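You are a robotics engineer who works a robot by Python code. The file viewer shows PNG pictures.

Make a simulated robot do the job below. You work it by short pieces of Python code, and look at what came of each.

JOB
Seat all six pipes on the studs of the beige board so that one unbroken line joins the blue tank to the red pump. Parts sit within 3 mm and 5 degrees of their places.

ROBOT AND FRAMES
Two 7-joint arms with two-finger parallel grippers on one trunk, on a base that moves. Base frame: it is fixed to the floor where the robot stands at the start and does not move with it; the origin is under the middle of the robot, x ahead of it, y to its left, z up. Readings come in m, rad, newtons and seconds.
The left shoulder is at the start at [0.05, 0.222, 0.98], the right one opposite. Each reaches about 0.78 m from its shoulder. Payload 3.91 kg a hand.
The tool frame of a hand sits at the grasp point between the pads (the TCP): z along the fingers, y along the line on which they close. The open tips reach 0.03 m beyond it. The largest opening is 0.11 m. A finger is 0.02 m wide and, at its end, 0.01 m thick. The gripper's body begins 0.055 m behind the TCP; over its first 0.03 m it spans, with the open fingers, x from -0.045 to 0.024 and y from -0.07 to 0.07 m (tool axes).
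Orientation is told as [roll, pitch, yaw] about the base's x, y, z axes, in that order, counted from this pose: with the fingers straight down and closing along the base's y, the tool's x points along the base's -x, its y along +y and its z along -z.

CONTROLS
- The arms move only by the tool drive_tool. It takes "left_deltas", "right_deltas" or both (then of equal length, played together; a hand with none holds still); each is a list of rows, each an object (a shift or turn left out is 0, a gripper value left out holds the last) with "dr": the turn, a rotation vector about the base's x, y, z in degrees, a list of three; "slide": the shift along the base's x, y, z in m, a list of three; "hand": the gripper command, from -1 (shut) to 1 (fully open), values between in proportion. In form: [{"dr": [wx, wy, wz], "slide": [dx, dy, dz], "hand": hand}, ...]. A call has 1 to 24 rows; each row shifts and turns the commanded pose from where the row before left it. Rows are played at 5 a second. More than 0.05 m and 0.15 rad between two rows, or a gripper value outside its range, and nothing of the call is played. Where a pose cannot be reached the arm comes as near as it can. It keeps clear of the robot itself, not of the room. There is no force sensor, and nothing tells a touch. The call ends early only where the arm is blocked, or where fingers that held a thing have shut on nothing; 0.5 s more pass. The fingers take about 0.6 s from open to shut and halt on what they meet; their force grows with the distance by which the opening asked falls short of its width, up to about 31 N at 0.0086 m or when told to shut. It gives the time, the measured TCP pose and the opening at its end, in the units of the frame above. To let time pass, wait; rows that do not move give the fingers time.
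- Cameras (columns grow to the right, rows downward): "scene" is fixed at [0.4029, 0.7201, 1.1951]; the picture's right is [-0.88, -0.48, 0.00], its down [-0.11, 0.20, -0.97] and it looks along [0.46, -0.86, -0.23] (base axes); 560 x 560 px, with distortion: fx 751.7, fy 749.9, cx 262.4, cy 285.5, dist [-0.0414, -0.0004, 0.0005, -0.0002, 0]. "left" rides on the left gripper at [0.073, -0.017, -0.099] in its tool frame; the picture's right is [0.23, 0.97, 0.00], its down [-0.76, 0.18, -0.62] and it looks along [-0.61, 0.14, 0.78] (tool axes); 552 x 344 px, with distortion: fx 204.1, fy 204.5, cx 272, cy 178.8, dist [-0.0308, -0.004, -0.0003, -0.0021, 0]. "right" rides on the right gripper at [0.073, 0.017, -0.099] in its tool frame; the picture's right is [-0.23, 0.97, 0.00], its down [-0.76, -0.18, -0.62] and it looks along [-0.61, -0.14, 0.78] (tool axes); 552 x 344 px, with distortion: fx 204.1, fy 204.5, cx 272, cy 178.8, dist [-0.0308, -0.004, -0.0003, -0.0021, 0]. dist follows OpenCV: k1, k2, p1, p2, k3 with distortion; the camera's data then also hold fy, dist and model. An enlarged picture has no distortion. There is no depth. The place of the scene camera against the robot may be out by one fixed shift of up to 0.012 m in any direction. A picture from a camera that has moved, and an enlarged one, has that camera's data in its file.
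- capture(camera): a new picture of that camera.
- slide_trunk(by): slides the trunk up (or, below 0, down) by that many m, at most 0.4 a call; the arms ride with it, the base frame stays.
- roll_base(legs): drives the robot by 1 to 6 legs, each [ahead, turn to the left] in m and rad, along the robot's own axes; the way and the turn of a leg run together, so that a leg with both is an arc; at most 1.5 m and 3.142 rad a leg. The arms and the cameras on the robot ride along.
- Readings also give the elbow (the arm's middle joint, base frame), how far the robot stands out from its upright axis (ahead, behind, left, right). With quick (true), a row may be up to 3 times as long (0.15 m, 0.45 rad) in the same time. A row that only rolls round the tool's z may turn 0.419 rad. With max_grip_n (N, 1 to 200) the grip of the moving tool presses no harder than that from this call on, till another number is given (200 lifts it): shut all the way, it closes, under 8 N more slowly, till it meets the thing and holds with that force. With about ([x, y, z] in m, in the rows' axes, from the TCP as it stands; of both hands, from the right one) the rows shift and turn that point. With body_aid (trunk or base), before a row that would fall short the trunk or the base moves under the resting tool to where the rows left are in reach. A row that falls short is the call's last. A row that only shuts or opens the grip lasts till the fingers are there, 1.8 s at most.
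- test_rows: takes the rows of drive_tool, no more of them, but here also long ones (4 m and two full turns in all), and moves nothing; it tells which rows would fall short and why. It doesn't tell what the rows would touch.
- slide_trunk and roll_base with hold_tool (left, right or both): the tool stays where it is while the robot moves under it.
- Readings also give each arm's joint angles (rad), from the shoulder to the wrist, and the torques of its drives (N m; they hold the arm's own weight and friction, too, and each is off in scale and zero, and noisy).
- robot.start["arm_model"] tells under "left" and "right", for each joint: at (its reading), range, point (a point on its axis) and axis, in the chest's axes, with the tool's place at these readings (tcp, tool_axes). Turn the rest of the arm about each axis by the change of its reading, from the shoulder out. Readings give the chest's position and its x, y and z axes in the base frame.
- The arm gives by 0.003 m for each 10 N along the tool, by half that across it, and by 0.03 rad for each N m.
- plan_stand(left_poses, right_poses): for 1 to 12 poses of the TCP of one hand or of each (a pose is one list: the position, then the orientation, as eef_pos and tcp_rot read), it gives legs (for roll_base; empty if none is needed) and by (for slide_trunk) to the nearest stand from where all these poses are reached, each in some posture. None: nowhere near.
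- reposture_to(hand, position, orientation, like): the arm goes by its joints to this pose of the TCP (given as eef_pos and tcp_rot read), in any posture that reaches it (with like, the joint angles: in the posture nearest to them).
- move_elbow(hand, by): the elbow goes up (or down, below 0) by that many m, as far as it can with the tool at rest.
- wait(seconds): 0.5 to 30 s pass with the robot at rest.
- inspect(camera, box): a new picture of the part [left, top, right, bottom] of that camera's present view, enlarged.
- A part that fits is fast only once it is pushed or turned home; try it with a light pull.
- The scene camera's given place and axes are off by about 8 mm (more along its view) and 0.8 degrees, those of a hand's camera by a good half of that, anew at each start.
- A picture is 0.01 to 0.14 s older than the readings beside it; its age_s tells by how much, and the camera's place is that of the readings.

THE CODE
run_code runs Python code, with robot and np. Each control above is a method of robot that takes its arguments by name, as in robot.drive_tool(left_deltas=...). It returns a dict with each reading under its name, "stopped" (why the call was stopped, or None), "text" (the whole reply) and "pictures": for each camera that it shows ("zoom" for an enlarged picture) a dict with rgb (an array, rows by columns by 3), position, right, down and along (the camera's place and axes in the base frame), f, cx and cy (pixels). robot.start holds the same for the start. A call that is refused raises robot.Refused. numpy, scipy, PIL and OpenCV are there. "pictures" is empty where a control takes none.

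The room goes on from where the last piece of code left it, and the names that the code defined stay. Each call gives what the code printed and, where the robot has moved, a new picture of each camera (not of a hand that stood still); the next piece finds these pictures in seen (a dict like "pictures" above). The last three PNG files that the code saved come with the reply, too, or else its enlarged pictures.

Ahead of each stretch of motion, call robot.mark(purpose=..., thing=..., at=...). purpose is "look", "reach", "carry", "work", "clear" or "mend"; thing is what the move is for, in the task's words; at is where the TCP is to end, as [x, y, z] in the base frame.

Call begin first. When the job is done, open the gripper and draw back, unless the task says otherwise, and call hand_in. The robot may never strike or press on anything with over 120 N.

Request:
begin()

```text
The code runs in /workdir/runs/start0.
t: 0.0
left_eef_pos: [0.4619, 0.1632, 1.0612]
left_tcp_rot: [0.001, -0.002, -0.002]
left_grip_width: 0.1097
left_joint angles: [2.11, 0.503, -1.501, 1.272, -1.185, 2.011, -2.269]
left_joint torques: [12.11, -0.59, 2.87, -2.67, 0.13, -0.09, -0.02]
left_elbow: [0.2808, 0.3492, 1.1168]
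right_eef_pos: [0.3564, -0.1913, 1.0997]
right_tcp_rot: [0.0, 0.0, 0.002]
right_grip_width: 0.1102
right_joint angles: [2.4, 0.714, -1.625, 1.606, -0.885, 2.011, -2.108]
right_joint torques: [9.39, -2.82, 4.53, -2.22, 0.0, 0.06, 0.05]
right_elbow: [0.2097, -0.4012, 1.1546]
trunk travel left (down, up): [-0.222, 0.26]
robot x, y, heading: [-0.0005, -0.0002, 0.002]
stands out: [0.509, 0.293, 0.413, 0.466]
chest position: [0.0009, -0.0015, 0.9811]
chest axes: [[1.0, 0.0, 0.0], [0.0, 1.0, 0.0], [0.0, 0.0, 1.0]]
at 0 s; pictures: scene, right, left
```

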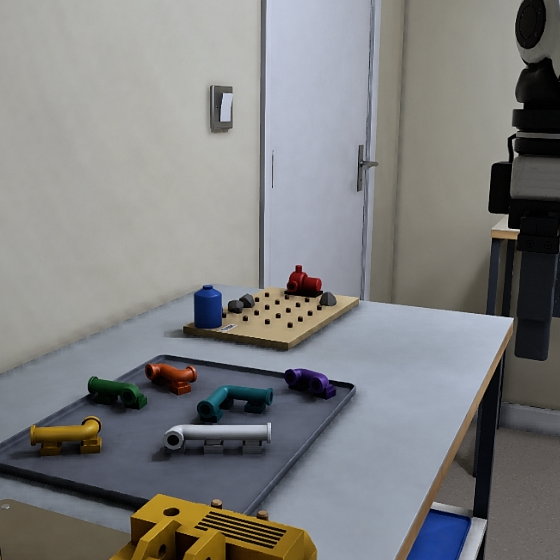

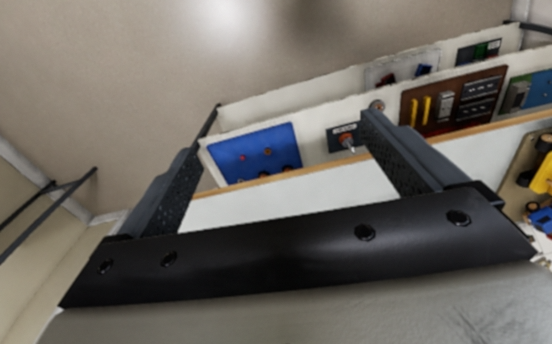

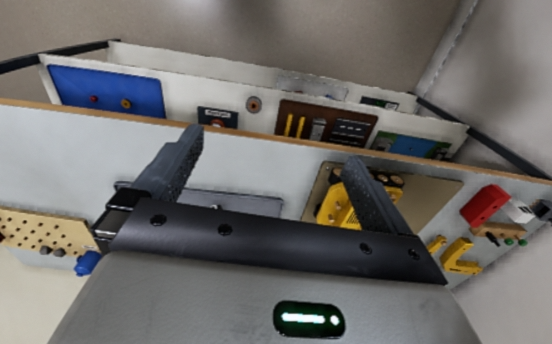

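```python
print(robot.start.keys())
for k,v in robot.start['pictures'].items():
    print(k,{a:b for a,b in v.items() if a!='rgb'})
print(robot.start['arm_model'])
r1=robot.inspect(camera='scene',box=[175,240,375,370])
r2=robot.inspect(camera='scene',box=[10,340,210,480])
r3=robot.inspect(camera='scene',box=[150,340,350,480])
print({a:b for a,b in r1['pictures']['zoom'].items() if a!='rgb'}, r1['pictures']['zoom']['rgb'].shape)
```

```text
dict_keys(['stopped', 'text', 't', 'left_eef_pos', 'left_tcp_rot', 'left_grip_width', 'left_joint angles', 'left_joint torques', 'left_elbow', 'right_eef_pos', 'right_tcp_rot', 'right_grip_width', 'right_joint angles', 'right_joint torques', 'right_elbow', 'trunk travel left (down, up)', 'robot x, y, heading', 'stands out', 'chest position', 'chest axes', 'pictures', 'arm_model'])
scene {'position': array([0.4029, 0.7201, 1.1951]), 'right': array([-0.8797, -0.4755,  0.    ]), 'down': array([-0.1073,  0.1986, -0.9742]), 'along': array([ 0.4632, -0.857 , -0.2257]), 'f': 751.7, 'cx': 262.4, 'cy': 285.5, 'fy': 749.9, 'dist': array([-0.0414, -0.0004,  0.0005, -0.0002,  0.    ]), 'model': 'radial', 'age_s': 0.094}
right {'position': array([ 0.2815, -0.1734,  1.1988]), 'right': array([0.2273, 0.9739, 0.0015]), 'down': array([ 0.7612, -0.1786,  0.6235]), 'along': array([ 0.6074, -0.1405, -0.7818]), 'f': 204.1, 'cx': 272.0, 'cy': 178.8, 'fy': 204.5, 'dist': array([-0.0308, -0.004 , -0.0003, -0.0021,  0.    ]), 'model': 'radial', 'age_s': 0.038}
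left {'position': array([0.3878, 0.1455, 1.1576]), 'right': array([-2.263e-01,  9.741e-01, -6.000e-04]), 'down': array([0.7618, 0.1773, 0.6231]), 'along': array([ 0.6071,  0.1406, -0.7821]), 'f': 204.1, 'cx': 272.0, 'cy': 178.8, 'fy': 204.5, 'dist': array([-0.0308, -0.004 , -0.0003, -0.0021,  0.    ]), 'model': 'radial', 'age_s': 0.044}
{'left': {'at': [2.11063, 0.503, -1.50168, 1.27182, -1.18578, 2.00992, -2.26858], 'range': [[-1.15192, 2.96706], [-0.40143, 2.56563], [-2.56563, 2.56563], [0.03491, 2.51327], [-2.86234, 2.86234], [-2.00713, 2.00713], [-3.00197, 3.00197]], 'point': [[0.05, 0.1578, 0.0], [0.05, 0.2222, 0.0], [0.1171, 0.2653, 0.0402], [0.2812, 0.3482, 0.1402], [0.3469, 0.2987, 0.1862], [0.4608, 0.1629, 0.2695], [0.4609, 0.1629, 0.2145]], 'axis': [[0.0, -1.0, 0.0], [-0.514, 0.0, 0.8578], [-0.7515, -0.4821, -0.4503], [0.5414, -0.0606, -0.8386], [-0.5816, 0.6933, -0.4255], [0.7661, 0.6427, 0.0002], [-0.0004, 0.0001, 1.0]], 'slides': [False, False, False, False, False, False, False], 'tcp': [0.4609, 0.1629, 0.0795], 'tool_axes': [[-1.0, -0.0003, -0.0004], [-0.0003, 1.0, -0.0001], [0.0004, -0.0001, -1.0]]}, 'right': {'at': [2.40035, 0.71436, -1.62543, 1.60588, -0.88558, 2.00992, -2.10906], 'range': [[-1.15192, 2.96706], [-0.40143, 2.56563], [-2.56563, 2.56563], [0.03491, 2.51327], [-2.86234, 2.86234], [-2.00713, 2.00713], [-3.00197, 3.00197]], 'point': [[0.05, -0.1578, 0.0], [0.05, -0.2222, 0.0], [0.0955, -0.2807, 0.0498], [0.2114, -0.4021, 0.1747], [0.2647, -0.3431, 0.2255], [0.3555, -0.191, 0.3089], [0.3556, -0.1909, 0.2539]], 'axis': [[0.0, -1.0, 0.0], [0.7376, 0.0, -0.6752], [0.5101, -0.6552, 0.5572], [-0.7124, 0.0412, 0.7006], [0.4637, 0.7769, 0.4259], [-0.8587, 0.5126, 0.0], [0.0004, 0.0007, -1.0]], 'slides': [False, False, False, False, False, False, False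], 'tcp': [0.3556, -0.1908, 0.1189], 'tool_axes': [[-1.0, 0.0, -0.0004], [0.0, 1.0, 0.0007], [0.0004, 0.0007, -1.0]]}}
{'position': array([0.4029, 0.7201, 1.1951]), 'right': array([-0.8797, -0.4755,  0.    ]), 'down': array([-0.1073,  0.1986, -0.9742]), 'along': array([ 0.4632, -0.857 , -0.2257]), 'f': 2102.1, 'cx': 244.6, 'cy': 225.1, 'age_s': 0.094} (560, 560, 3)
at 0 s; pictures: 002_zoom.png, 003_zoom.png, 004_zoom.png
```

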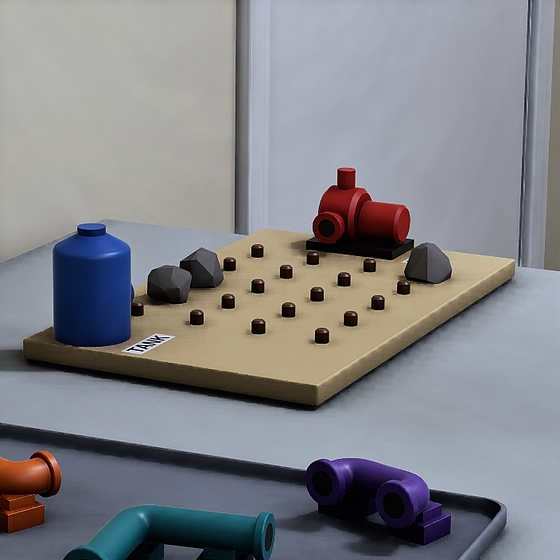

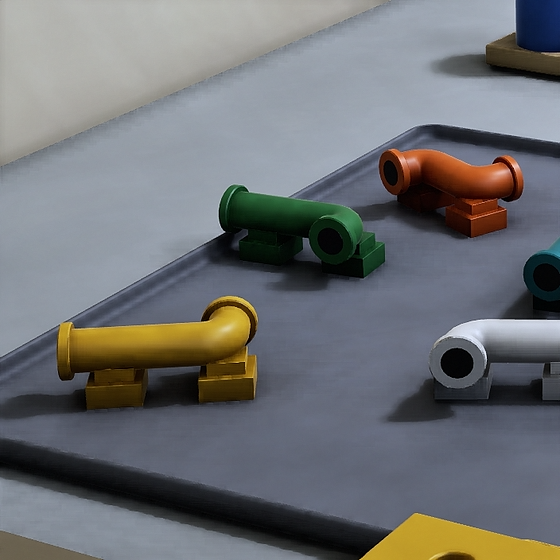

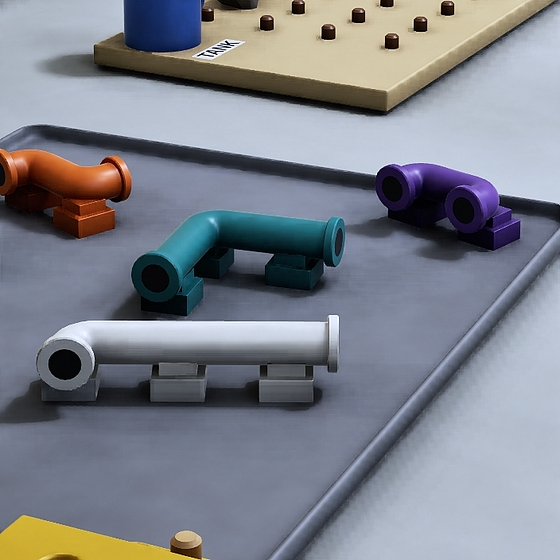

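```python
import cv2, pickle
from PIL import Image
Z={}
def zoom(name,cam,box):
    r=robot.inspect(camera=cam,box=box)
    p=r['pictures']['zoom']; Z[name]=p
    Image.fromarray(p['rgb']).save(f'{name}.png')
    return p
Z['board0']=r1['pictures']['zoom'];Z['trayA']=r2['pictures']['zoom'];Z['trayB']=r3['pictures']['zoom']
zoom('b1','scene',[180,260,275,355]); zoom('b2','scene',[255,250,350,345]); p=zoom('l1','left',[0,185,115,300])
print({a:b for a,b in p.items() if a!='rgb'},p['rgb'].shape)
```

```text
{'position': array([0.3878, 0.1455, 1.1576]), 'right': array([-2.263e-01,  9.741e-01, -6.000e-04]), 'down': array([0.7618, 0.1773, 0.6231]), 'along': array([ 0.6071,  0.1406, -0.7821]), 'f': 550.1, 'cx': 897.3, 'cy': -17.0, 'age_s': 0.044} (347, 552, 3)
at 0 s; pictures: b1.png, b2.png, l1.png
```

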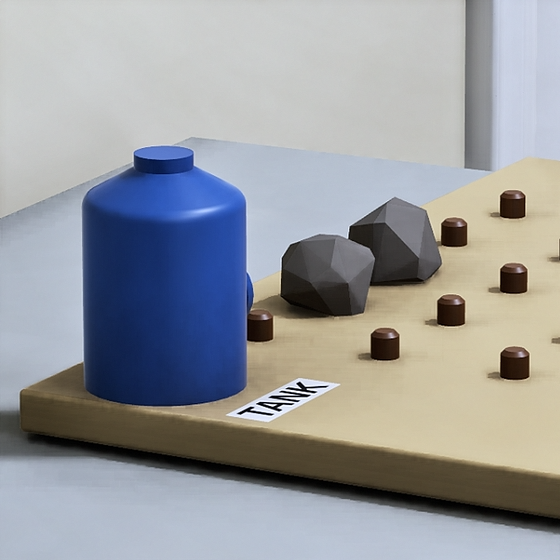

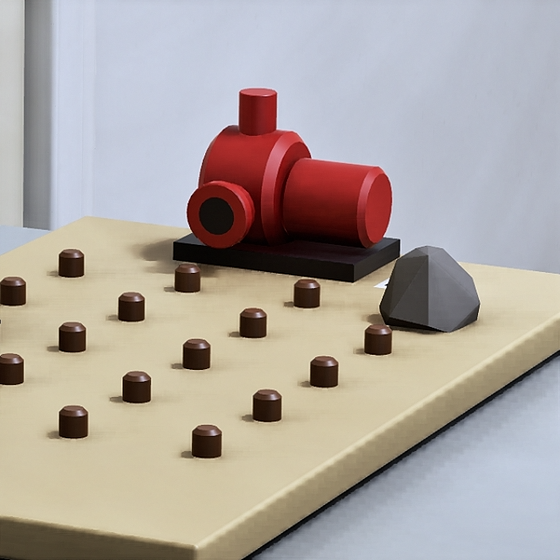

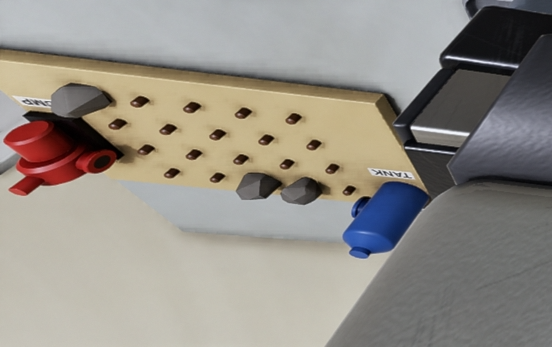

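```python
def ray(p,u,v):
    if 'dist' in p and p.get('dist') is not None:
        K=np.array([[p['f'],0,p['cx']],[0,p.get('fy',p['f']),p['cy']],[0,0,1]])
        x,y=cv2.undistortPoints(np.array([[[u,v]]],float),K,np.array(p['dist'],float))[0,0]
    else:
        x=(u-p['cx'])/p['f'];y=(v-p['cy'])/p.get('fy',p['f'])
    d=p['along']+x*p['right']+y*p['down']
    return np.array(p['position']),d/np.linalg.norm(d)
def proj(p,P):
    P=np.atleast_2d(P)-p['position']
    z=P@p['along'];x=P@p['right']/z;y=P@p['down']/z
    if 'dist' in p and p.get('dist') is not None:
        k1,k2,p1,p2,k3=p['dist'];r2=x*x+y*y;s=1+k1*r2+k2*r2**2+k3*r2**3
        x,y=x*s+2*p1*x*y+p2*(r2+2*x*x),y*s+p1*(r2+2*y*y)+2*p2*x*y
    return np.c_[p['cx']+p['f']*x,p['cy']+p.get('fy',p['f'])*y]
def onz(p,u,v,z):
    o,d=ray(p,u,v);return o+d*(z-o[2])/d[2]
def tri(*obs):
    A=np.zeros((3,3));b=np.zeros(3);R=[]
    for p,u,v in obs:
        o,d=ray(p,u,v);M=np.eye(3)-np.outer(d,d);A+=M;b+=M@o;R.append((M,o))
    X=np.linalg.solve(A,b);return X,max(np.linalg.norm(M@(X-o)) for M,o in R)
np.set_printoptions(precision=4,suppress=True,linewidth=150)
sc={(0,0):(322,331),(0,1):(350,314),(0,2):(378,298),(0,3):(404,283),(1,0):(259,321),(1,1):(289,305),(1,2):(317,289),(1,3):(344,275),(1,4):(370,261),(2,0):(197,313),(2,1):(228,297),(2,2):(258,281),(2,3):(286,267),(2,4):(313,254),(3,0):(138,304),(3,3):(230,260),(3,4):(257,246)}
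lf={(0,0):(290,120),(0,1):(239,115),(0,2):(188,109),(0,3):(135,103),(1,0):(311,146),(1,1):(263,141),(1,2):(214,136),(1,3):(164,131),(1,4):(113,126),(2,0):(330,170),(2,1):(284,165),(2,2):(238,161),(2,3):(190,156),(2,4):(142,152),(3,0):(346,192),(3,3):(214,179),(3,4):(168,175)}
for k in sc: print(k,*tri((Z['board0'],*sc[k]),(Z['l1'],*lf[k])))
zoom('t1','scene',[20,380,120,470]); zoom('t2','scene',[80,340,205,420]); zoom('t3','scene',[155,370,280,470]);
```

```text
(0, 0) [ 0.8889 -0.2771  0.8694] 0.009954635618909446
(0, 1) [ 0.8908 -0.3163  0.8694] 0.009798357471670027
(0, 2) [ 0.8906 -0.3535  0.8699] 0.00984980869557039
(0, 3) [ 0.8915 -0.3923  0.8699] 0.00982001689332874
(1, 0) [ 0.9272 -0.2754  0.8698] 0.010444828983220475
(1, 1) [ 0.9285 -0.3143  0.8697] 0.010310560029423576
(1, 2) [ 0.9299 -0.3531  0.8698] 0.010411346972395463
(1, 3) [ 0.9312 -0.3919  0.8697] 0.010093640274419561
(1, 4) [ 0.9317 -0.4299  0.8702] 0.009897791874383314
(2, 0) [ 0.9668 -0.2747  0.8693] 0.010408785127140541
(2, 1) [ 0.9687 -0.3146  0.8689] 0.010588746421740736
(2, 2) [ 0.9686 -0.3515  0.8701] 0.010534582426148962
(2, 3) [ 0.9706 -0.3916  0.8696] 0.010507561944589378
(2, 4) [ 0.9711 -0.4291  0.8701] 0.009960119682203923
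(3, 0) [ 1.0058 -0.2746  0.8695] 0.010437630160159323
(3, 3) [ 1.0092 -0.3903  0.8696] 0.010553264133931886
(3, 4) [ 1.011  -0.4294  0.8699] 0.01066717016039217
at 0 s; pictures: t1.png, t2.png, t3.png
```

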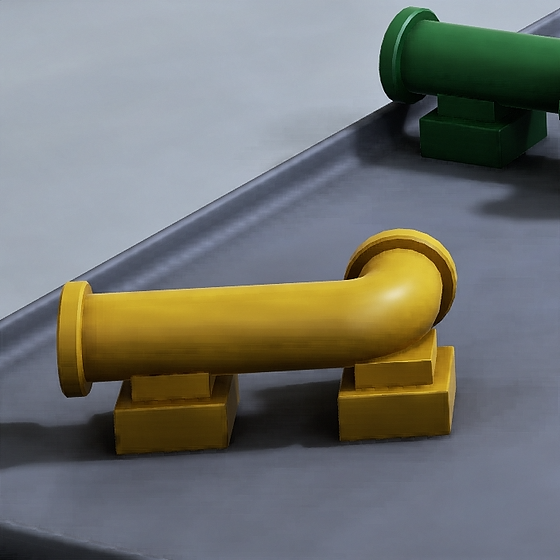

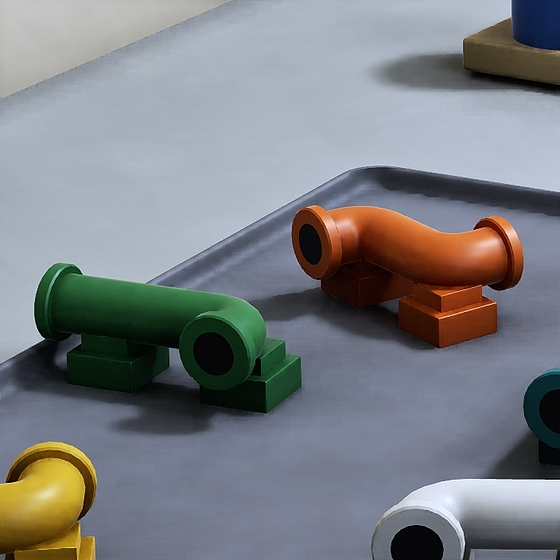

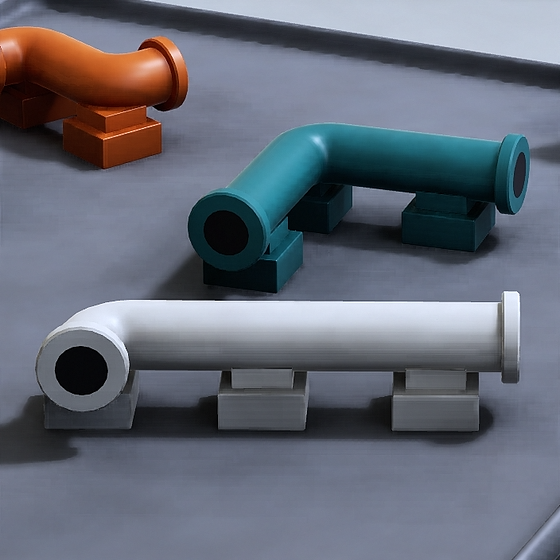

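```python
pieces={'yellow':'SL','green':'SR','white':'SSL','teal':'SLS','purple':'LL','orange':'RL'}
def rev(s): return ''.join({'L':'R','R':'L','S':'S'}[c] for c in s[::-1])
free=set(sc.keys())
# heading in base axes (dx,dy); cell (i,j): x=i, y=-j
def turn(h,c): return h if c=='S' else ((-h[1],h[0]) if c=='L' else (h[1],-h[0]))
sols=[]
def dfs(cell,h,used,left,path):
    if cell==(2,5) and h==(0,-1): sols.append((len(left),path)); return
    for n in left:
        for s in {pieces[n],rev(pieces[n])}:
            c=cell;hh=h;u=set(used);ok=True;cs=[]
            for ch in s:
                if c not in free or c in u: ok=False;break
                u.add(c);cs.append(c);hh=turn(hh,ch);c=(c[0]+hh[0],c[1]-hh[1])
            if ok: dfs(c,hh,u,[m for m in left if m!=n],path+[(n,s,cs)])
dfs((3,0),(0,-1),set(),list(pieces),[])
for s in sorted(sols): print(s)
S=robot.start['pictures']['scene']
for z in (0.83,0.84,0.85):
    print(z,'table',[onz(S,*q,z)[:2] for q in [(514,318),(400,552),(208,284),(0,375)]])
    print('  tray',[onz(S,*q,z+.01)[:2] for q in [(163,355),(355,385),(243,515),(0,445)]])
    print('  pitch',np.linalg.norm(onz(Z['board0'],*sc[(1,0)],z+.025)-onz(Z['board0'],*sc[(1,4)],z+.025))/4,np.linalg.norm(onz(Z['board0'],*sc[(0,0)],z+.025)-onz(Z['board0'],*sc[(3,0)],z+.025))/3)
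    print('  pipes',{n:onz(S,*q,z+.03)[:2] for n,q in dict(y=(65,434),g=(112,388),o=(170,373),t=(230,393),p=(305,377),w=(220,433)).items()})
zoom('t4','scene',[260,340,355,435]); zoom('f1','scene',[380,300,560,560]); zoom('f2','right',[150,0,552,250]);
```

```text
(0, [('orange', 'RL', [(3, 0), (2, 0)]), ('green', 'SR', [(2, 1), (2, 2)]), ('yellow', 'RS', [(1, 2), (1, 1)]), ('purple', 'LL', [(1, 0), (0, 0)]), ('white', 'SSL', [(0, 1), (0, 2), (0, 3)]), ('teal', 'SRS', [(1, 3), (2, 3), (2, 4)])])
(2, [('orange', 'RL', [(3, 0), (2, 0)]), ('green', 'SR', [(2, 1), (2, 2)]), ('purple', 'LL', [(1, 2), (1, 3)]), ('yellow', 'RS', [(2, 3), (2, 4)])])
(2, [('white', 'RSS', [(3, 0), (2, 0), (1, 0)]), ('green', 'LS', [(0, 0), (0, 1)]), ('teal', 'SLS', [(0, 2), (0, 3), (1, 3)]), ('yellow', 'RS', [(2, 3), (2, 4)])])
(2, [('white', 'RSS', [(3, 0), (2, 0), (1, 0)]), ('green', 'LS', [(0, 0), (0, 1)]), ('yellow', 'SL', [(0, 2), (0, 3)]), ('teal', 'SRS', [(1, 3), (2, 3), (2, 4)])])
(2, [('yellow', 'RS', [(3, 0), (2, 0)]), ('teal', 'SLS', [(1, 0), (0, 0), (0, 1)]), ('green', 'LS', [(0, 2), (1, 2)]), ('white', 'RSS', [(2, 2), (2, 3), (2, 4)])])
0.83 table [array([ 0.6244, -0.6532]), array([0.57  , 0.1645]), array([ 1.263 , -0.6228]), array([1.212 , 0.0099])]
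  tray [array([ 1.0429, -0.1514]), array([ 0.7433, -0.1691]), array([0.7094, 0.1899]), array([1.0157, 0.1906])]
  pitch 0.04155328371723309 0.04225429631388203
  pipes {'y': array([0.9413, 0.1671]), 'g': array([0.986 , 0.0348]), 'o': array([ 0.9546, -0.0452]), 't': array([ 0.8483, -0.0208]), 'p': array([ 0.792 , -0.1158]), 'w': array([0.7975, 0.0853])}
0.84 table [array([ 0.6183, -0.6155]), array([0.5654, 0.1797]), array([ 1.2394, -0.586 ]), array([1.1898, 0.0294])]
  tray [array([ 1.0249, -0.1268]), array([ 0.7337, -0.1441]), array([0.7008, 0.2048]), array([0.9985, 0.2056])]
  pitch 0.040331487665564984 0.04101188830700522
  pipes {'y': array([0.9253, 0.1836]), 'g': array([0.9686, 0.0552]), 'o': array([ 0.9381, -0.0224]), 't': array([0.835 , 0.0013]), 'p': array([ 0.7804, -0.0909]), 'w': array([0.7857, 0.1043])}
0.85 table [array([ 0.6123, -0.5779]), array([0.5608, 0.1949]), array([ 1.2159, -0.5492]), array([1.1676, 0.0488])]
  tray [array([ 1.0069, -0.1023]), array([ 0.7242, -0.1191]), array([0.6921, 0.2198]), array([0.9812, 0.2205])]
  pitch 0.039109691613896824 0.03976948030012834
  pipes {'y': array([0.9092, 0.2001]), 'g': array([0.9512, 0.0757]), 'o': array([0.9217, 0.0005]), 't': array([0.8217, 0.0234]), 'p': array([ 0.7688, -0.0659]), 'w': array([0.774 , 0.1232])}
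at 0 s; pictures: t4.png, f1.png, f2.png
```

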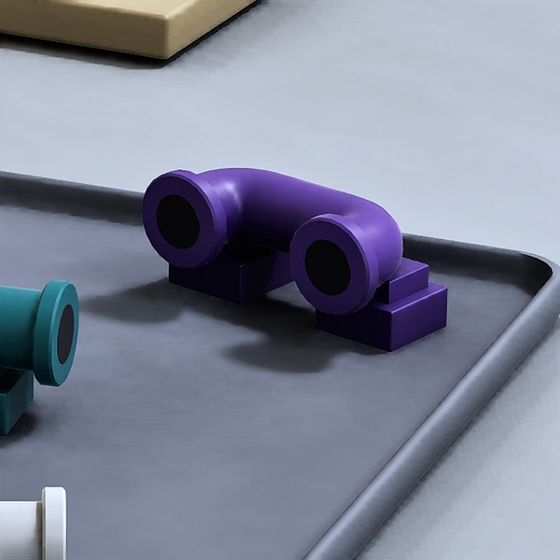

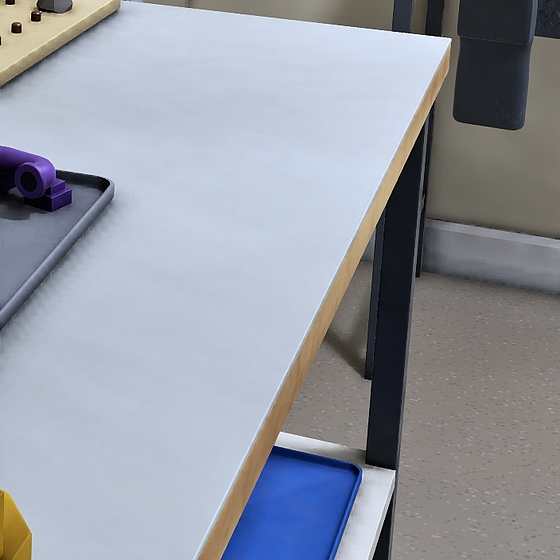

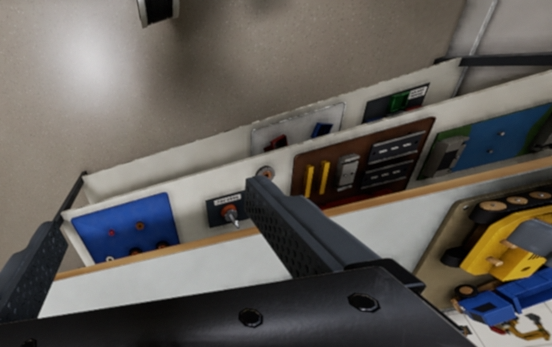

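```python
R0=robot.start['pictures']['right'];L0=robot.start['pictures']['left']
print('wheel',[onz(Z['f2'],160,22,z) for z in (0,0.05,0.1)])
print('edge R',[onz(R0,*q,0.84) for q in [(195,195),(370,155),(545,112)]])
print('edge L',[onz(L0,*q,0.84) for q in [(5,100),(180,122),(340,147),(540,180)]])
for z in (0.6,0.5,0.4): print('shelf1',z,[onz(R0,*q,z)[:2] for q in [(200,140),(550,45)]],[onz(L0,*q,z)[:2] for q in [(42,55),(468,126)]])
for z in (0.3,0.2,0.1): print('shelf2',z,[onz(R0,*q,z)[:2] for q in [(220,106),(518,23)]],[onz(L0,*q,z)[:2] for q in [(110,41),(417,94)]])
for P in ([1.02,-0.29,0.89,0,0,0],[0.97,0.05,0.87,0,0,0]):
    print(robot.plan_stand(right_poses=[P])['text'])
print(robot.plan_stand(right_poses=[[1.02,-0.29,0.89,0,0,0],[0.97,0.05,0.87,0,0,0],[0.93,0.18,0.87,0,0,0],[0.98,-0.43,0.89,0,0,0]])['text'])
zoom('f3','right',[130,0,400,60]);zoom('f4','left',[0,0,300,190]);zoom('f5','left',[280,100,552,300]);
```

```text
wheel [array([ 0.1537, -0.0835,  0.    ]), array([ 0.1591, -0.0873,  0.05  ]), array([ 0.1644, -0.091 ,  0.1   ])]
edge R [array([ 0.5665, -0.4295,  0.84  ]), array([ 0.5454, -0.025 ,  0.84  ]), array([0.5209, 0.3185, 0.84  ])]
edge L [array([ 0.5735, -0.2551,  0.84  ]), array([0.5528, 0.029 , 0.84  ]), array([0.5366, 0.3042, 0.84  ]), array([0.5044, 0.7772, 0.84  ])]
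shelf1 0.6 [array([ 0.5355, -0.4731]), array([0.4683, 0.5649])] [array([ 0.5694, -0.3935]), array([0.4903, 0.7742])]
shelf1 0.5 [array([ 0.5779, -0.5231]), array([0.4995, 0.6881])] [array([ 0.602 , -0.4901]), array([0.5086, 0.887 ])]
shelf1 0.4 [array([ 0.6203, -0.5732]), array([0.5307, 0.8114])] [array([ 0.6346, -0.5868]), array([0.527 , 0.9998])]
shelf2 0.3 [array([ 0.5292, -0.4645]), array([0.4628, 0.7432])] [array([ 0.571 , -0.4069]), array([0.4836, 0.782 ])]
shelf2 0.2 [array([ 0.5568, -0.4969]), array([0.4829, 0.8452])] [array([ 0.5924, -0.4713]), array([0.4948, 0.8562])]
shelf2 0.1 [array([ 0.5844, -0.5293]), array([0.5031, 0.9471])] [array([ 0.6137, -0.5357]), array([0.5059, 0.9305])]
legs: None
by: None
legs: [[0.0, 0.321], [0.2372, 0.0], [0.0, 0.726]]
by: 0.1
legs: None
by: None
at 0 s; pictures: scene, f3.png, f4.png, f5.png
```

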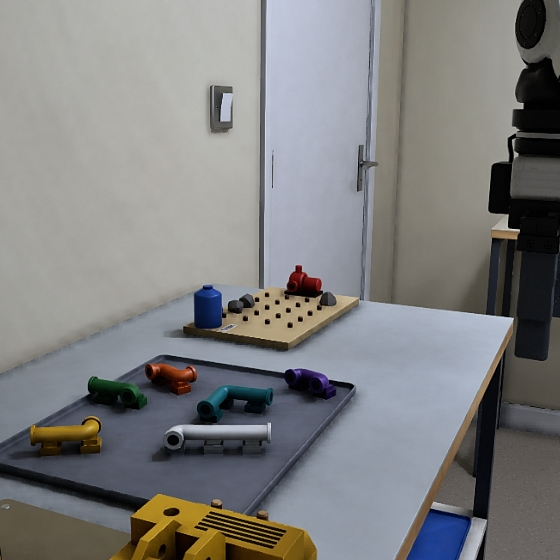

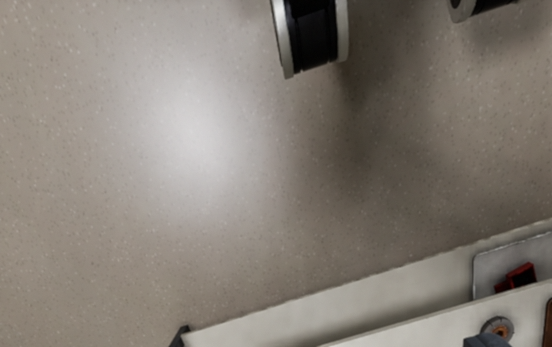

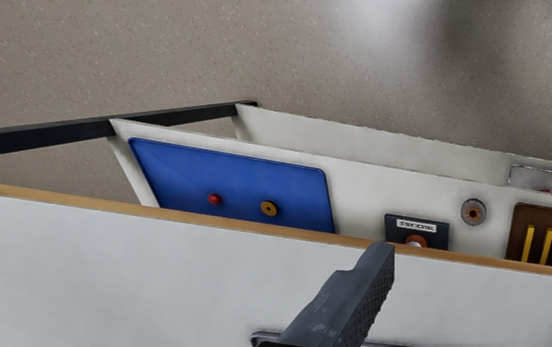

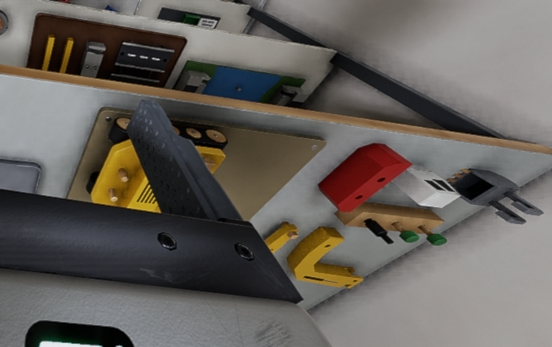

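```python
def ps(**k):
    r=robot.plan_stand(**k);legs=r['legs']
    if legs is None: return None
    x=y=h=0
    for a,t in legs:
        x+=a*np.cos(h+t/2);y+=a*np.sin(h+t/2);h+=t
    return np.round([x,y,h,r['by']],3)
for x in (0.7,0.75,0.8,0.85,0.9,0.95,1.0):
    print('both',x,ps(left_poses=[[x,0.22,0.89,0,0,0]],right_poses=[[x,-0.22,0.89,0,0,0]]))
for x in (0.9,0.95,0.98,1.0,1.02):
    print('right',x,[ps(right_poses=[[x,-0.29,0.89,0,p,0]]) for p in (0,-0.3,-0.6)])
print(ps(right_poses=[[-0.9,0.0,0.89,0,0,3.14]]),ps(right_poses=[[-1.2,0.0,0.89,0,0,3.14]]))
```

```text
both 0.7 [0.225 0.    0.    0.   ]
both 0.75 [0.225 0.    0.    0.1  ]
both 0.8 [0.225 0.    0.    0.1  ]
both 0.85 None
both 0.9 None
both 0.95 None
both 1.0 None
right 0.9 [array([ 0.225, -0.15 ,  1.047,  0.   ]), array([ 0.225, -0.075,  0.524,  0.1  ]), array([ 0.225, -0.075,  0.262,  0.   ])]
right 0.95 [array([ 0.225, -0.225,  1.048,  0.1  ]), array([ 0.225, -0.15 ,  1.047,  0.   ]), array([ 0.225, -0.075,  0.524,  0.   ])]
right 0.98 [array([ 0.225, -0.225,  1.048,  0.1  ]), array([ 0.225, -0.225,  1.048,  0.1  ]), array([ 0.225, -0.075,  1.047,  0.   ])]
right 1.0 [array([ 0.225, -0.225,  1.048,  0.1  ]), array([ 0.225, -0.225,  1.048,  0.1  ]), array([ 0.225, -0.15 ,  1.047,  0.   ])]
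right 1.02 [None, array([ 0.225, -0.225,  1.048,  0.1  ]), array([ 0.225, -0.225,  1.048,  0.   ])]
[-0.525  0.15   0.     0.   ] [-0.525  0.    -1.571  0.   ]
at 0 s; pictures: scene
```

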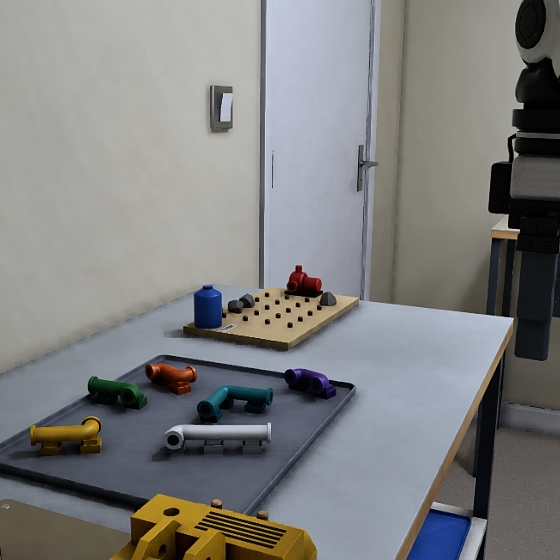

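```python
p=Z['f3']
for z in (0,0.1,0.2,0.4): print(z,[onz(p,*q,z)[:2] for q in [(0,0),(552,0),(272,0),(287,78),(345,62),(455,22),(510,3)]])
from scipy.spatial.transform import Rotation as Rot
from scipy.optimize import least_squares
AM=robot.start['arm_model']
def fk(h,q,full=False):
    m=AM[h];R=np.eye(3);t=np.zeros(3);pts=[]
    for a,p,q0,qq in zip(m['axis'],m['point'],m['at'],q):
        a=np.array(a);a=a/np.linalg.norm(a);p=np.array(p)
        pts.append(R@p+t)
        d=qq-q0;K=np.array([[0,-a[2],a[1]],[a[2],0,-a[0]],[-a[1],a[0],0]])
        r=np.eye(3)+np.sin(d)*K+(1-np.cos(d))*K@K
        t=t+R@(p-r@p);R=R@r
    P=R@np.array(m['tcp'])+t;T=R@np.array(m['tool_axes']).T
    return (P,T,np.array(pts)) if full else (P,T)
for q in ([0,0,0,0,0,0,0],[1.57,0,0,0.035,0,0,0]):
    print(*fk('right',q,True),sep='\n')
R_DOWN=np.diag([-1.,1,-1])
def Rof(rpy): return Rot.from_euler('xyz',rpy).as_matrix()@R_DOWN
def rpyof(R): return Rot.from_matrix(R@R_DOWN.T).as_euler('xyz')
```

```text
0 [array([-0.0818, -0.6732]), array([0.1662, 0.391 ]), array([ 0.0403, -0.1492]), array([ 0.1544, -0.1456]), array([ 0.1587, -0.0206]), array([0.1528, 0.2046]), array([0.1515, 0.3103])]
0.1 [array([-0.0515, -0.6315]), array([0.1758, 0.3439]), array([ 0.0604, -0.1512]), array([ 0.165 , -0.1479]), array([ 0.169 , -0.0333]), array([0.1636, 0.173 ]), array([0.1623, 0.27  ])]
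0.2 [array([-0.0212, -0.5898]), array([0.1855, 0.2968]), array([ 0.0806, -0.1532]), array([ 0.1756, -0.1502]), array([ 0.1792, -0.0461]), array([0.1743, 0.1415]), array([0.1731, 0.2296])]
0.4 [array([ 0.0394, -0.5064]), array([0.2047, 0.2027]), array([ 0.1208, -0.1573]), array([ 0.1968, -0.1549]), array([ 0.1997, -0.0716]), array([0.1958, 0.0784]), array([0.1948, 0.1489])]
[ 0.0498 -0.2222 -0.7755]
[[-1.      0.0001  0.0001]
 [ 0.0001  1.     -0.0001]
 [-0.0001 -0.0001 -1.    ]]
[[ 0.05   -0.1578  0.    ]
 [ 0.05   -0.2222  0.    ]
 [ 0.0501 -0.2222 -0.0893]
 [ 0.07   -0.2222 -0.2976]
 [ 0.0499 -0.2222 -0.3897]
 [ 0.0499 -0.2222 -0.5855]
 [ 0.0498 -0.2222 -0.6405]]
[ 0.826  -0.2222  0.0159]
[[ 0.0343  0.0001  0.9994]
 [ 0.0001  1.     -0.0001]
 [-0.9994  0.0001  0.0343]]
[[ 0.05   -0.1578  0.    ]
 [ 0.05   -0.2222  0.    ]
 [ 0.1393 -0.2222 -0.    ]
 [ 0.3476 -0.2222  0.0198]
 [ 0.4404 -0.2222  0.0029]
 [ 0.6361 -0.2222  0.0095]
 [ 0.691  -0.2222  0.0113]]
at 0 s; pictures: none, as the robot has not moved
```

```python
from scipy.ndimage import map_coordinates, gaussian_filter
G=dict(P=0.04,r=0.008,H=0.020,Rb=0.012,rf=0.0105,tf=0.003,g=0.0005,fw=0.010,fh=0.009,uw=0.007,uh=0.014,rb=0.0057)
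SOL=sorted(sols)[0][1];PC={}
h=(0,-1)
for n,s,cs in SOL:
    L=[]
    for ch,c in zip(s,cs):
        h2=turn(h,ch);L.append((c,h,h2));h=h2
    PC[n]=L
def geom(n,G):
    # local frame: axes of the board, origin at the mean of the cells, z=0 under the feet
    P=G['P'];cs=np.array([[c[0]*P,-c[1]*P,0] for c,_,_ in PC[n]]);cs=cs-cs.mean(0)
    up=np.array([0,0,G['H']]);pts=[];tan=[];e=P/2-G['g']
    for k,(c,(cc,a,b)) in enumerate(zip(cs,PC[n])):
        a=np.array([*a,0.]);b=np.array([*b,0.]);c=c+up
        e0=e-G['tf'] if k==0 else P/2;e1=e-G['tf'] if k==len(cs)-1 else P/2
        if (a==b).all():
            for t in np.linspace(-e0,e1,21): pts.append(c+a*t);tan.append(a)
        else:
            Rb=G['Rb']
            for t in np.linspace(-e0,-Rb,4)[:-1]: pts.append(c+a*t);tan.append(a)
            for t in np.linspace(0,np.pi/2,15): pts.append(c-a*Rb+b*Rb+Rb*(a*np.sin(t)-b*np.cos(t)));tan.append(a*np.cos(t)+b*np.sin(t))
            for t in np.linspace(Rb,e1,4)[1:]: pts.append(c+b*t);tan.append(b)
    a=-np.array([*PC[n][0][1],0.]);b=np.array([*PC[n][-1][2],0.])
    return cs,np.array(pts),np.array(tan),[(cs[0]+up+a*e,a),(cs[-1]+up+b*e,b)]
from scipy.spatial import cKDTree
def sdf(X,gm,G):
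    cs,pts,tan,fl=gm
    d,i=cKDTree(pts).query(X);v=X-pts[i];al=(v*tan[i]).sum(1)
    dd=np.sqrt(np.maximum(d*d-al*al,0))-G['r'];dd=np.maximum(dd,np.abs(al)-0.0025)
    for c,a in fl:
        v=X-(c-a*G['tf']/2);al=v@a;rr=np.linalg.norm(v-np.outer(al,a),axis=1)
        dd=np.minimum(dd,np.maximum(rr-G['rf'],np.abs(al)-G['tf']/2))
    for c in cs:
        for w,hh in ((G['fw'],G['fh']),(G['uw'],G['uh'])):
            dd=np.minimum(dd,(np.abs(X-c-[0,0,hh/2])-[w,w,hh/2]).max(1))
    return dd
def contour(gm,G,o):
    cs,pts,tan,fl=gm;X=[];T=[]
    v=o-pts;v=v-tan*(v*tan).sum(1)[:,None];D=np.linalg.norm(v,axis=1)[:,None];v=v/D;w=np.cross(tan,v)
    ca=np.clip(G['r']/D,0,1);sa=np.sqrt(1-ca**2)
    for s in (1,-1):
        x=pts+G['r']*(v*ca+s*w*sa);X.append(x);T.append(np.cross(v*ca+s*w*sa,x-o))
    th=np.linspace(0,2*np.pi,36,endpoint=False)[:,None];ez=np.array([0,0,1.])
    for c,a in fl:
        u=np.cross(a,ez)
        for off,rr in ((0,G['rf']),(-G['tf'],G['rf']),(0.0002,G['rb'])):
            X.append(c+a*off+rr*(u*np.cos(th)+ez*np.sin(th)));T.append(-u*np.sin(th)+ez*np.cos(th))
    ex,ey=np.eye(3)[:2];s8=np.linspace(-.8,.8,8)[:,None];s3=np.linspace(.2,.8,4)[:,None]
    for c in cs:
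        for w,z0,z1 in ((G['fw'],0,G['fh']),(G['uw'],G['fh'],G['uh'])):
            for a,b in ((ex,ey),(ey,-ex),(-ex,-ey),(-ey,ex)):
                for z in (z0,z1): X.append(c+a*w+b*w*s8+ez*z);T.append(np.tile(b,(8,1)))
                X.append(c+(a+b)*w+ez*(z0+(z1-z0)*s3));T.append(np.tile(ez,(4,1)))
    X=np.vstack(X);T=np.vstack(T);return X,T/np.linalg.norm(T,axis=1)[:,None]
def visible(X,o,gm,G):
    d=o-X;d/=np.linalg.norm(d,axis=1)[:,None];ts=np.r_[np.arange(0.0008,0.01,0.0008),np.arange(0.01,0.09,0.002)]
    Q=(X[:,None]+d[:,None]*ts[None,:,None]).reshape(-1,3)
    return sdf(Q,gm,G).reshape(len(X),-1).min(1)>-0.00015
def poseRT(x): return Rot.from_euler('xyz',[x[4],x[5],x[3]]).as_matrix(),np.array(x[:3])
def mpts(n,x,p,G,vis=False):
    R,t=poseRT(x);gm=geom(n,G);o=R.T@(p['position']-t);X,T=contour(gm,G,o)
    uv=proj(p,X@R.T+t)
    if not vis: return uv
    d=proj(p,(X+T*1e-4)@R.T+t)-uv;d/=np.linalg.norm(d,axis=1)[:,None]+1e-12
    Hh,W=p['rgb'].shape[:2]
    ok=visible(X,o,gm,G)&(uv[:,0]>3)&(uv[:,0]<W-4)&(uv[:,1]>3)&(uv[:,1]<Hh-4)
    return uv,np.c_[-d[:,1],d[:,0]],ok,X@R.T+t
def feat(p):
    if 'ft' not in p: p['ft']=gaussian_filter(np.sqrt(p['rgb'].astype(float)+4)*16,(0.8,0.8,0))
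    return p['ft']
def search(p,uv,nr,k,thr=2.5):
    F=feat(p);s=np.arange(-k-.5,k+.51,0.25);tg=np.c_[nr[:,1],-nr[:,0]];pr=0
    for e in (-1.5,0,1.5):
        Q=uv[:,None]+nr[:,None]*s[None,:,None]+e*tg[:,None]
        pr=pr+np.stack([map_coordinates(F[...,c],[Q[...,1],Q[...,0]],order=1,mode='nearest') for c in range(3)],-1)/3
    g=np.linalg.norm(pr[:,4:]-pr[:,:-4],axis=-1);s=s[2:-2]
    lm=np.zeros_like(g,bool);lm[:,1:-1]=(g[:,1:-1]>=g[:,2:])&(g[:,1:-1]>=g[:,:-2])
    sco=np.sqrt(g)*np.exp(-0.5*(s/(0.7*k))**2)*lm*(g>thr);i=sco.argmax(1);ar=np.arange(len(uv))
    return uv+nr*s[i][:,None],sco[ar,i]>0
def overlay(p,items,name,sc=2,G_=None):
    im=cv2.resize(p['rgb'],None,fx=sc,fy=sc,interpolation=cv2.INTER_CUBIC)
    for n,x in items:
        uv,nr,ok,_=mpts(n,x,p,G_ or G,True)
        for u,v in uv[ok]: cv2.circle(im,(int(round((u+.5)*sc-.5)),int(round((v+.5)*sc-.5))),1,(255,0,255),-1)
    if name: Image.fromarray(im).save(name)
    return im
def init_from(n,p,f0,f1,z):
    A=onz(p,*f0,z+G['H']);B=onz(p,*f1,z+G['H']);fl=geom(n,G)[3];a,b=fl[0][0],fl[1][0]
    yaw=np.arctan2(*(B-A)[1::-1])-np.arctan2(*(b-a)[1::-1]);yaw=(yaw+np.pi)%(2*np.pi)-np.pi
    t=(A+B)/2-Rot.from_euler('z',yaw).apply((a+b)/2)
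    print(n,np.linalg.norm(B-A),np.linalg.norm(b-a));return np.r_[t,yaw,0,0]
zt=0.843
X0={'yellow':init_from('yellow',Z['t1'],(402,280),(68,338),zt),'green':init_from('green',Z['t2'],(54,300),(213,353),zt),
'orange':init_from('orange',Z['t2'],(311,243),(503,251),zt),'white':init_from('white',Z['t3'],(516,337),(81,370),zt),
'teal':init_from('teal',Z['t3'],(226,233),(519,175),zt),'purple':init_from('purple',Z['t4'],(326,265),(178,220),zt)}
print(X0)
overlay(Z['trayA'],X0.items(),'o1.png');overlay(Z['trayB'],X0.items(),'o2.png');
```

```text
yellow 0.06337335534962844 0.06261389622120636
green 0.06519134657079155 0.06261389622120636
orange 0.057332192192637084 0.055865910893853676
white 0.1026699459821528 0.1013928005333712
teal 0.08531448408171151 0.08414570696119916
purple 0.041108479398511984 0.04
{'yellow': array([ 0.9322,  0.1684,  0.843 , -0.9524,  0.    ,  0.    ]), 'green': array([ 0.9704,  0.0376,  0.843 , -1.4198,  0.    ,  0.    ]), 'orange': array([ 0.9494, -0.0395,  0.843 , -0.3977,  0.    ,  0.    ]), 'white': array([0.8006, 0.0933, 0.843 , 2.0523, 0.    , 0.    ]), 'teal': array([ 0.838 , -0.0041,  0.843 , -1.3722,  0.    ,  0.    ]), 'purple': array([ 0.78  , -0.112 ,  0.843 ,  2.8989,  0.    ,  0.    ])}
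at 0 s; pictures: o1.png, o2.png
```

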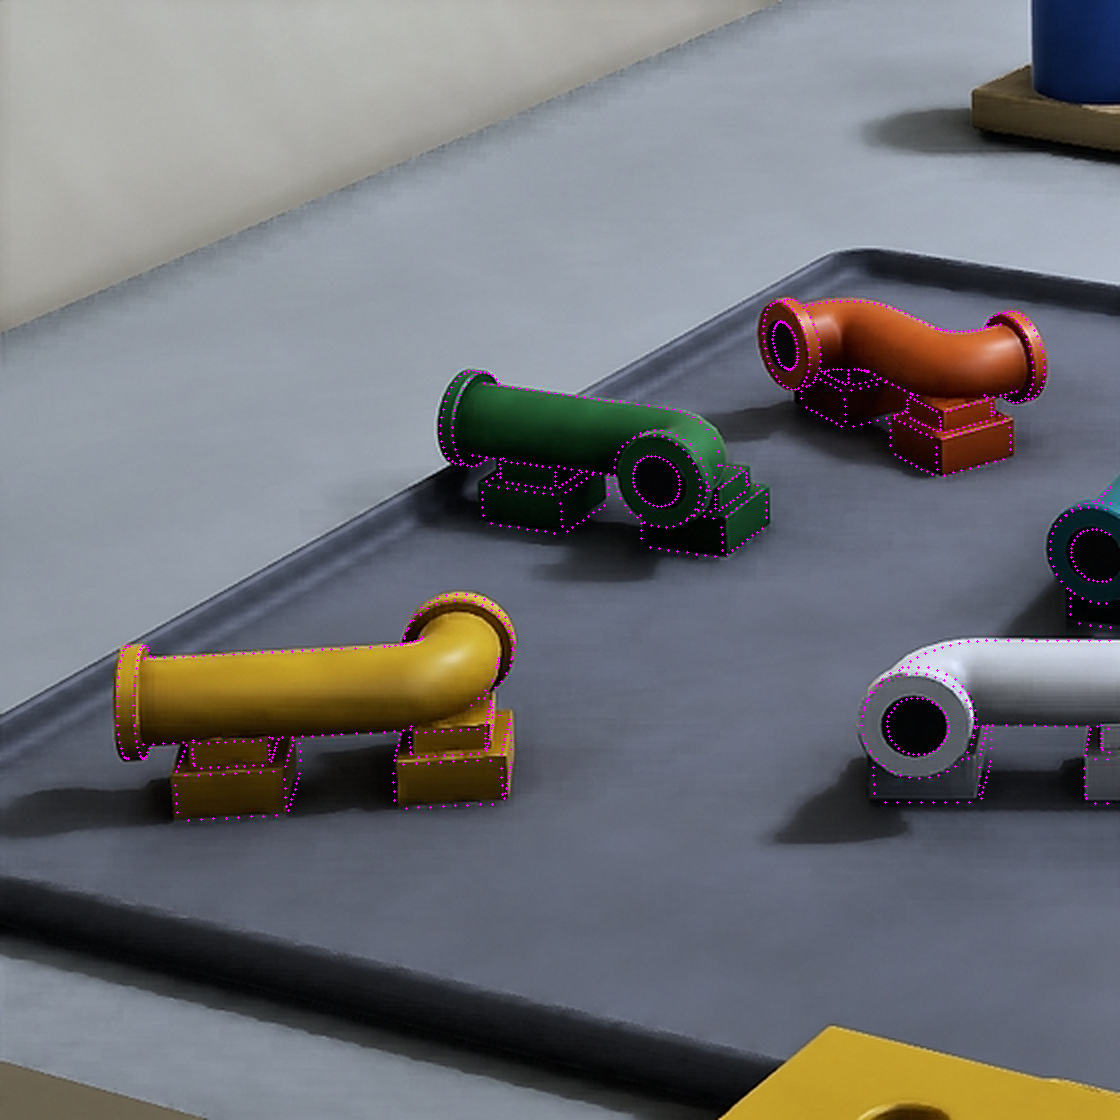

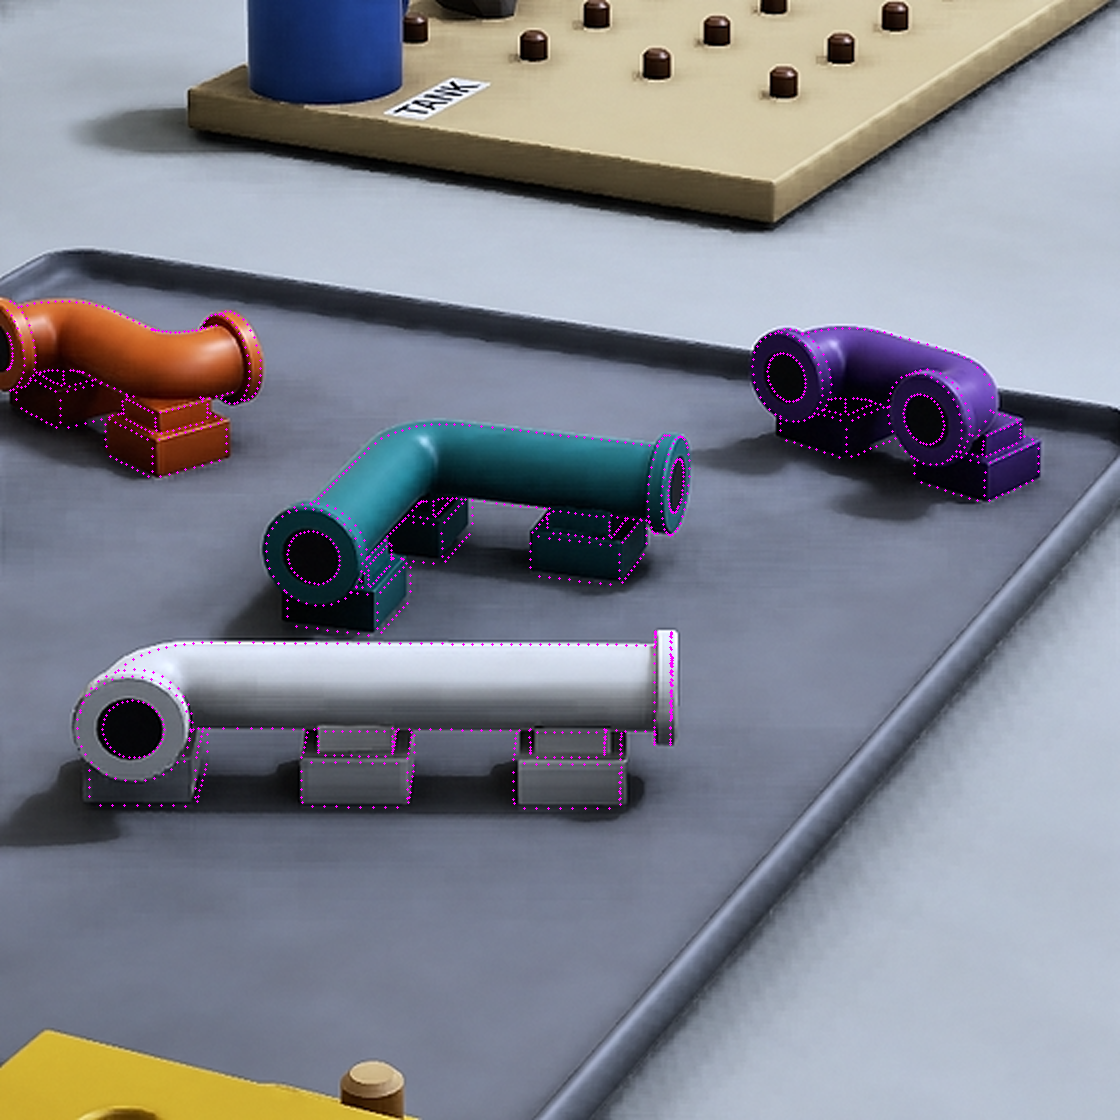

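```python
def zoom_at(cam,P,w,pic=None,name=None):
    pic=pic or robot.capture(camera=cam)['pictures'][cam]
    Hh,W=pic['rgb'].shape[:2];u,v=proj(pic,P)[0];hh=w*Hh/W
    u=np.clip(u,w/2,W-w/2);v=np.clip(v,hh/2,Hh-hh/2)
    r=robot.inspect(camera=cam,box=[int(round(a)) for a in (u-w/2,v-hh/2,u+w/2,v+hh/2)])
    p=r['pictures']['zoom']
    if name: Image.fromarray(p['rgb']).save(name)
    return p
SP={n:zoom_at('scene',X0[n][:3]+[0,0,.015],120 if n=='white' else 94,S) for n in X0}
names=list(X0);keys=['r','H','Rb','rf','tf','g','fw','fh','uw','uh','rb']
XS={n:X0[n].copy() for n in names}
for k in (8,5,3,2,2):
    obs={}
    for n in names:
        uv,nr,ok,_=mpts(n,XS[n],SP[n],G,True);t,f=search(SP[n],uv,nr,k);obs[n]=(t,nr,ok&f)
    def unpack(v):
        g=dict(G);g.update(zip(keys,v[24:]));return {n:np.r_[v[4*i:4*i+4],0,0] for i,n in enumerate(names)},g
    def res(v):
        X,g=unpack(v);return np.concatenate([((mpts(n,X[n],SP[n],g)-obs[n][0])*obs[n][1]).sum(1)[obs[n][2]] for n in names])
    v0=np.r_[np.concatenate([XS[n][:4] for n in names]),[G[a] for a in keys]]
    s=least_squares(res,v0,loss='cauchy',f_scale=k/3,x_scale='jac',max_nfev=15);XS,g=unpack(s.x);G.update(g)
    print(k,np.median(np.abs(s.fun)))
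print({a:round(b*1000,2) for a,b in G.items()});print(XS)
ims=[overlay(SP[n],[(n,XS[n])],None,1) for n in names]
Image.fromarray(np.vstack([np.hstack(ims[:3]),np.hstack(ims[3:])])).save('o1.png')
```

```text
8 0.7536482273589205
5 0.5687690735872877
3 0.4996807724256076
2 0.4600718942621519
2 0.4357333966728819
{'P': 40.0, 'r': np.float64(7.92), 'H': np.float64(18.79), 'Rb': np.float64(9.5), 'rf': np.float64(10.07), 'tf': np.float64(3.99), 'g': np.float64(0.97), 'fw': np.float64(9.82), 'fh': np.float64(8.84), 'uw': np.float64(6.9), 'uh': np.float64(13.69), 'rb': np.float64(5.93)}
{'yellow': array([ 0.9169,  0.1844,  0.8539, -0.9368,  0.    ,  0.    ]), 'green': array([ 0.9505,  0.0614,  0.8557, -1.4162,  0.    ,  0.    ]), 'orange': array([ 0.9305, -0.0128,  0.8557, -0.3741,  0.    ,  0.    ]), 'white': array([0.7903, 0.1093, 0.8528, 2.055 , 0.    , 0.    ]), 'teal': array([ 0.829 ,  0.0114,  0.8515, -1.3707,  0.    ,  0.    ]), 'purple': array([ 0.7688, -0.0875,  0.8537,  2.9037,  0.    ,  0.    ])}
at 0 s; pictures: o1.png
```

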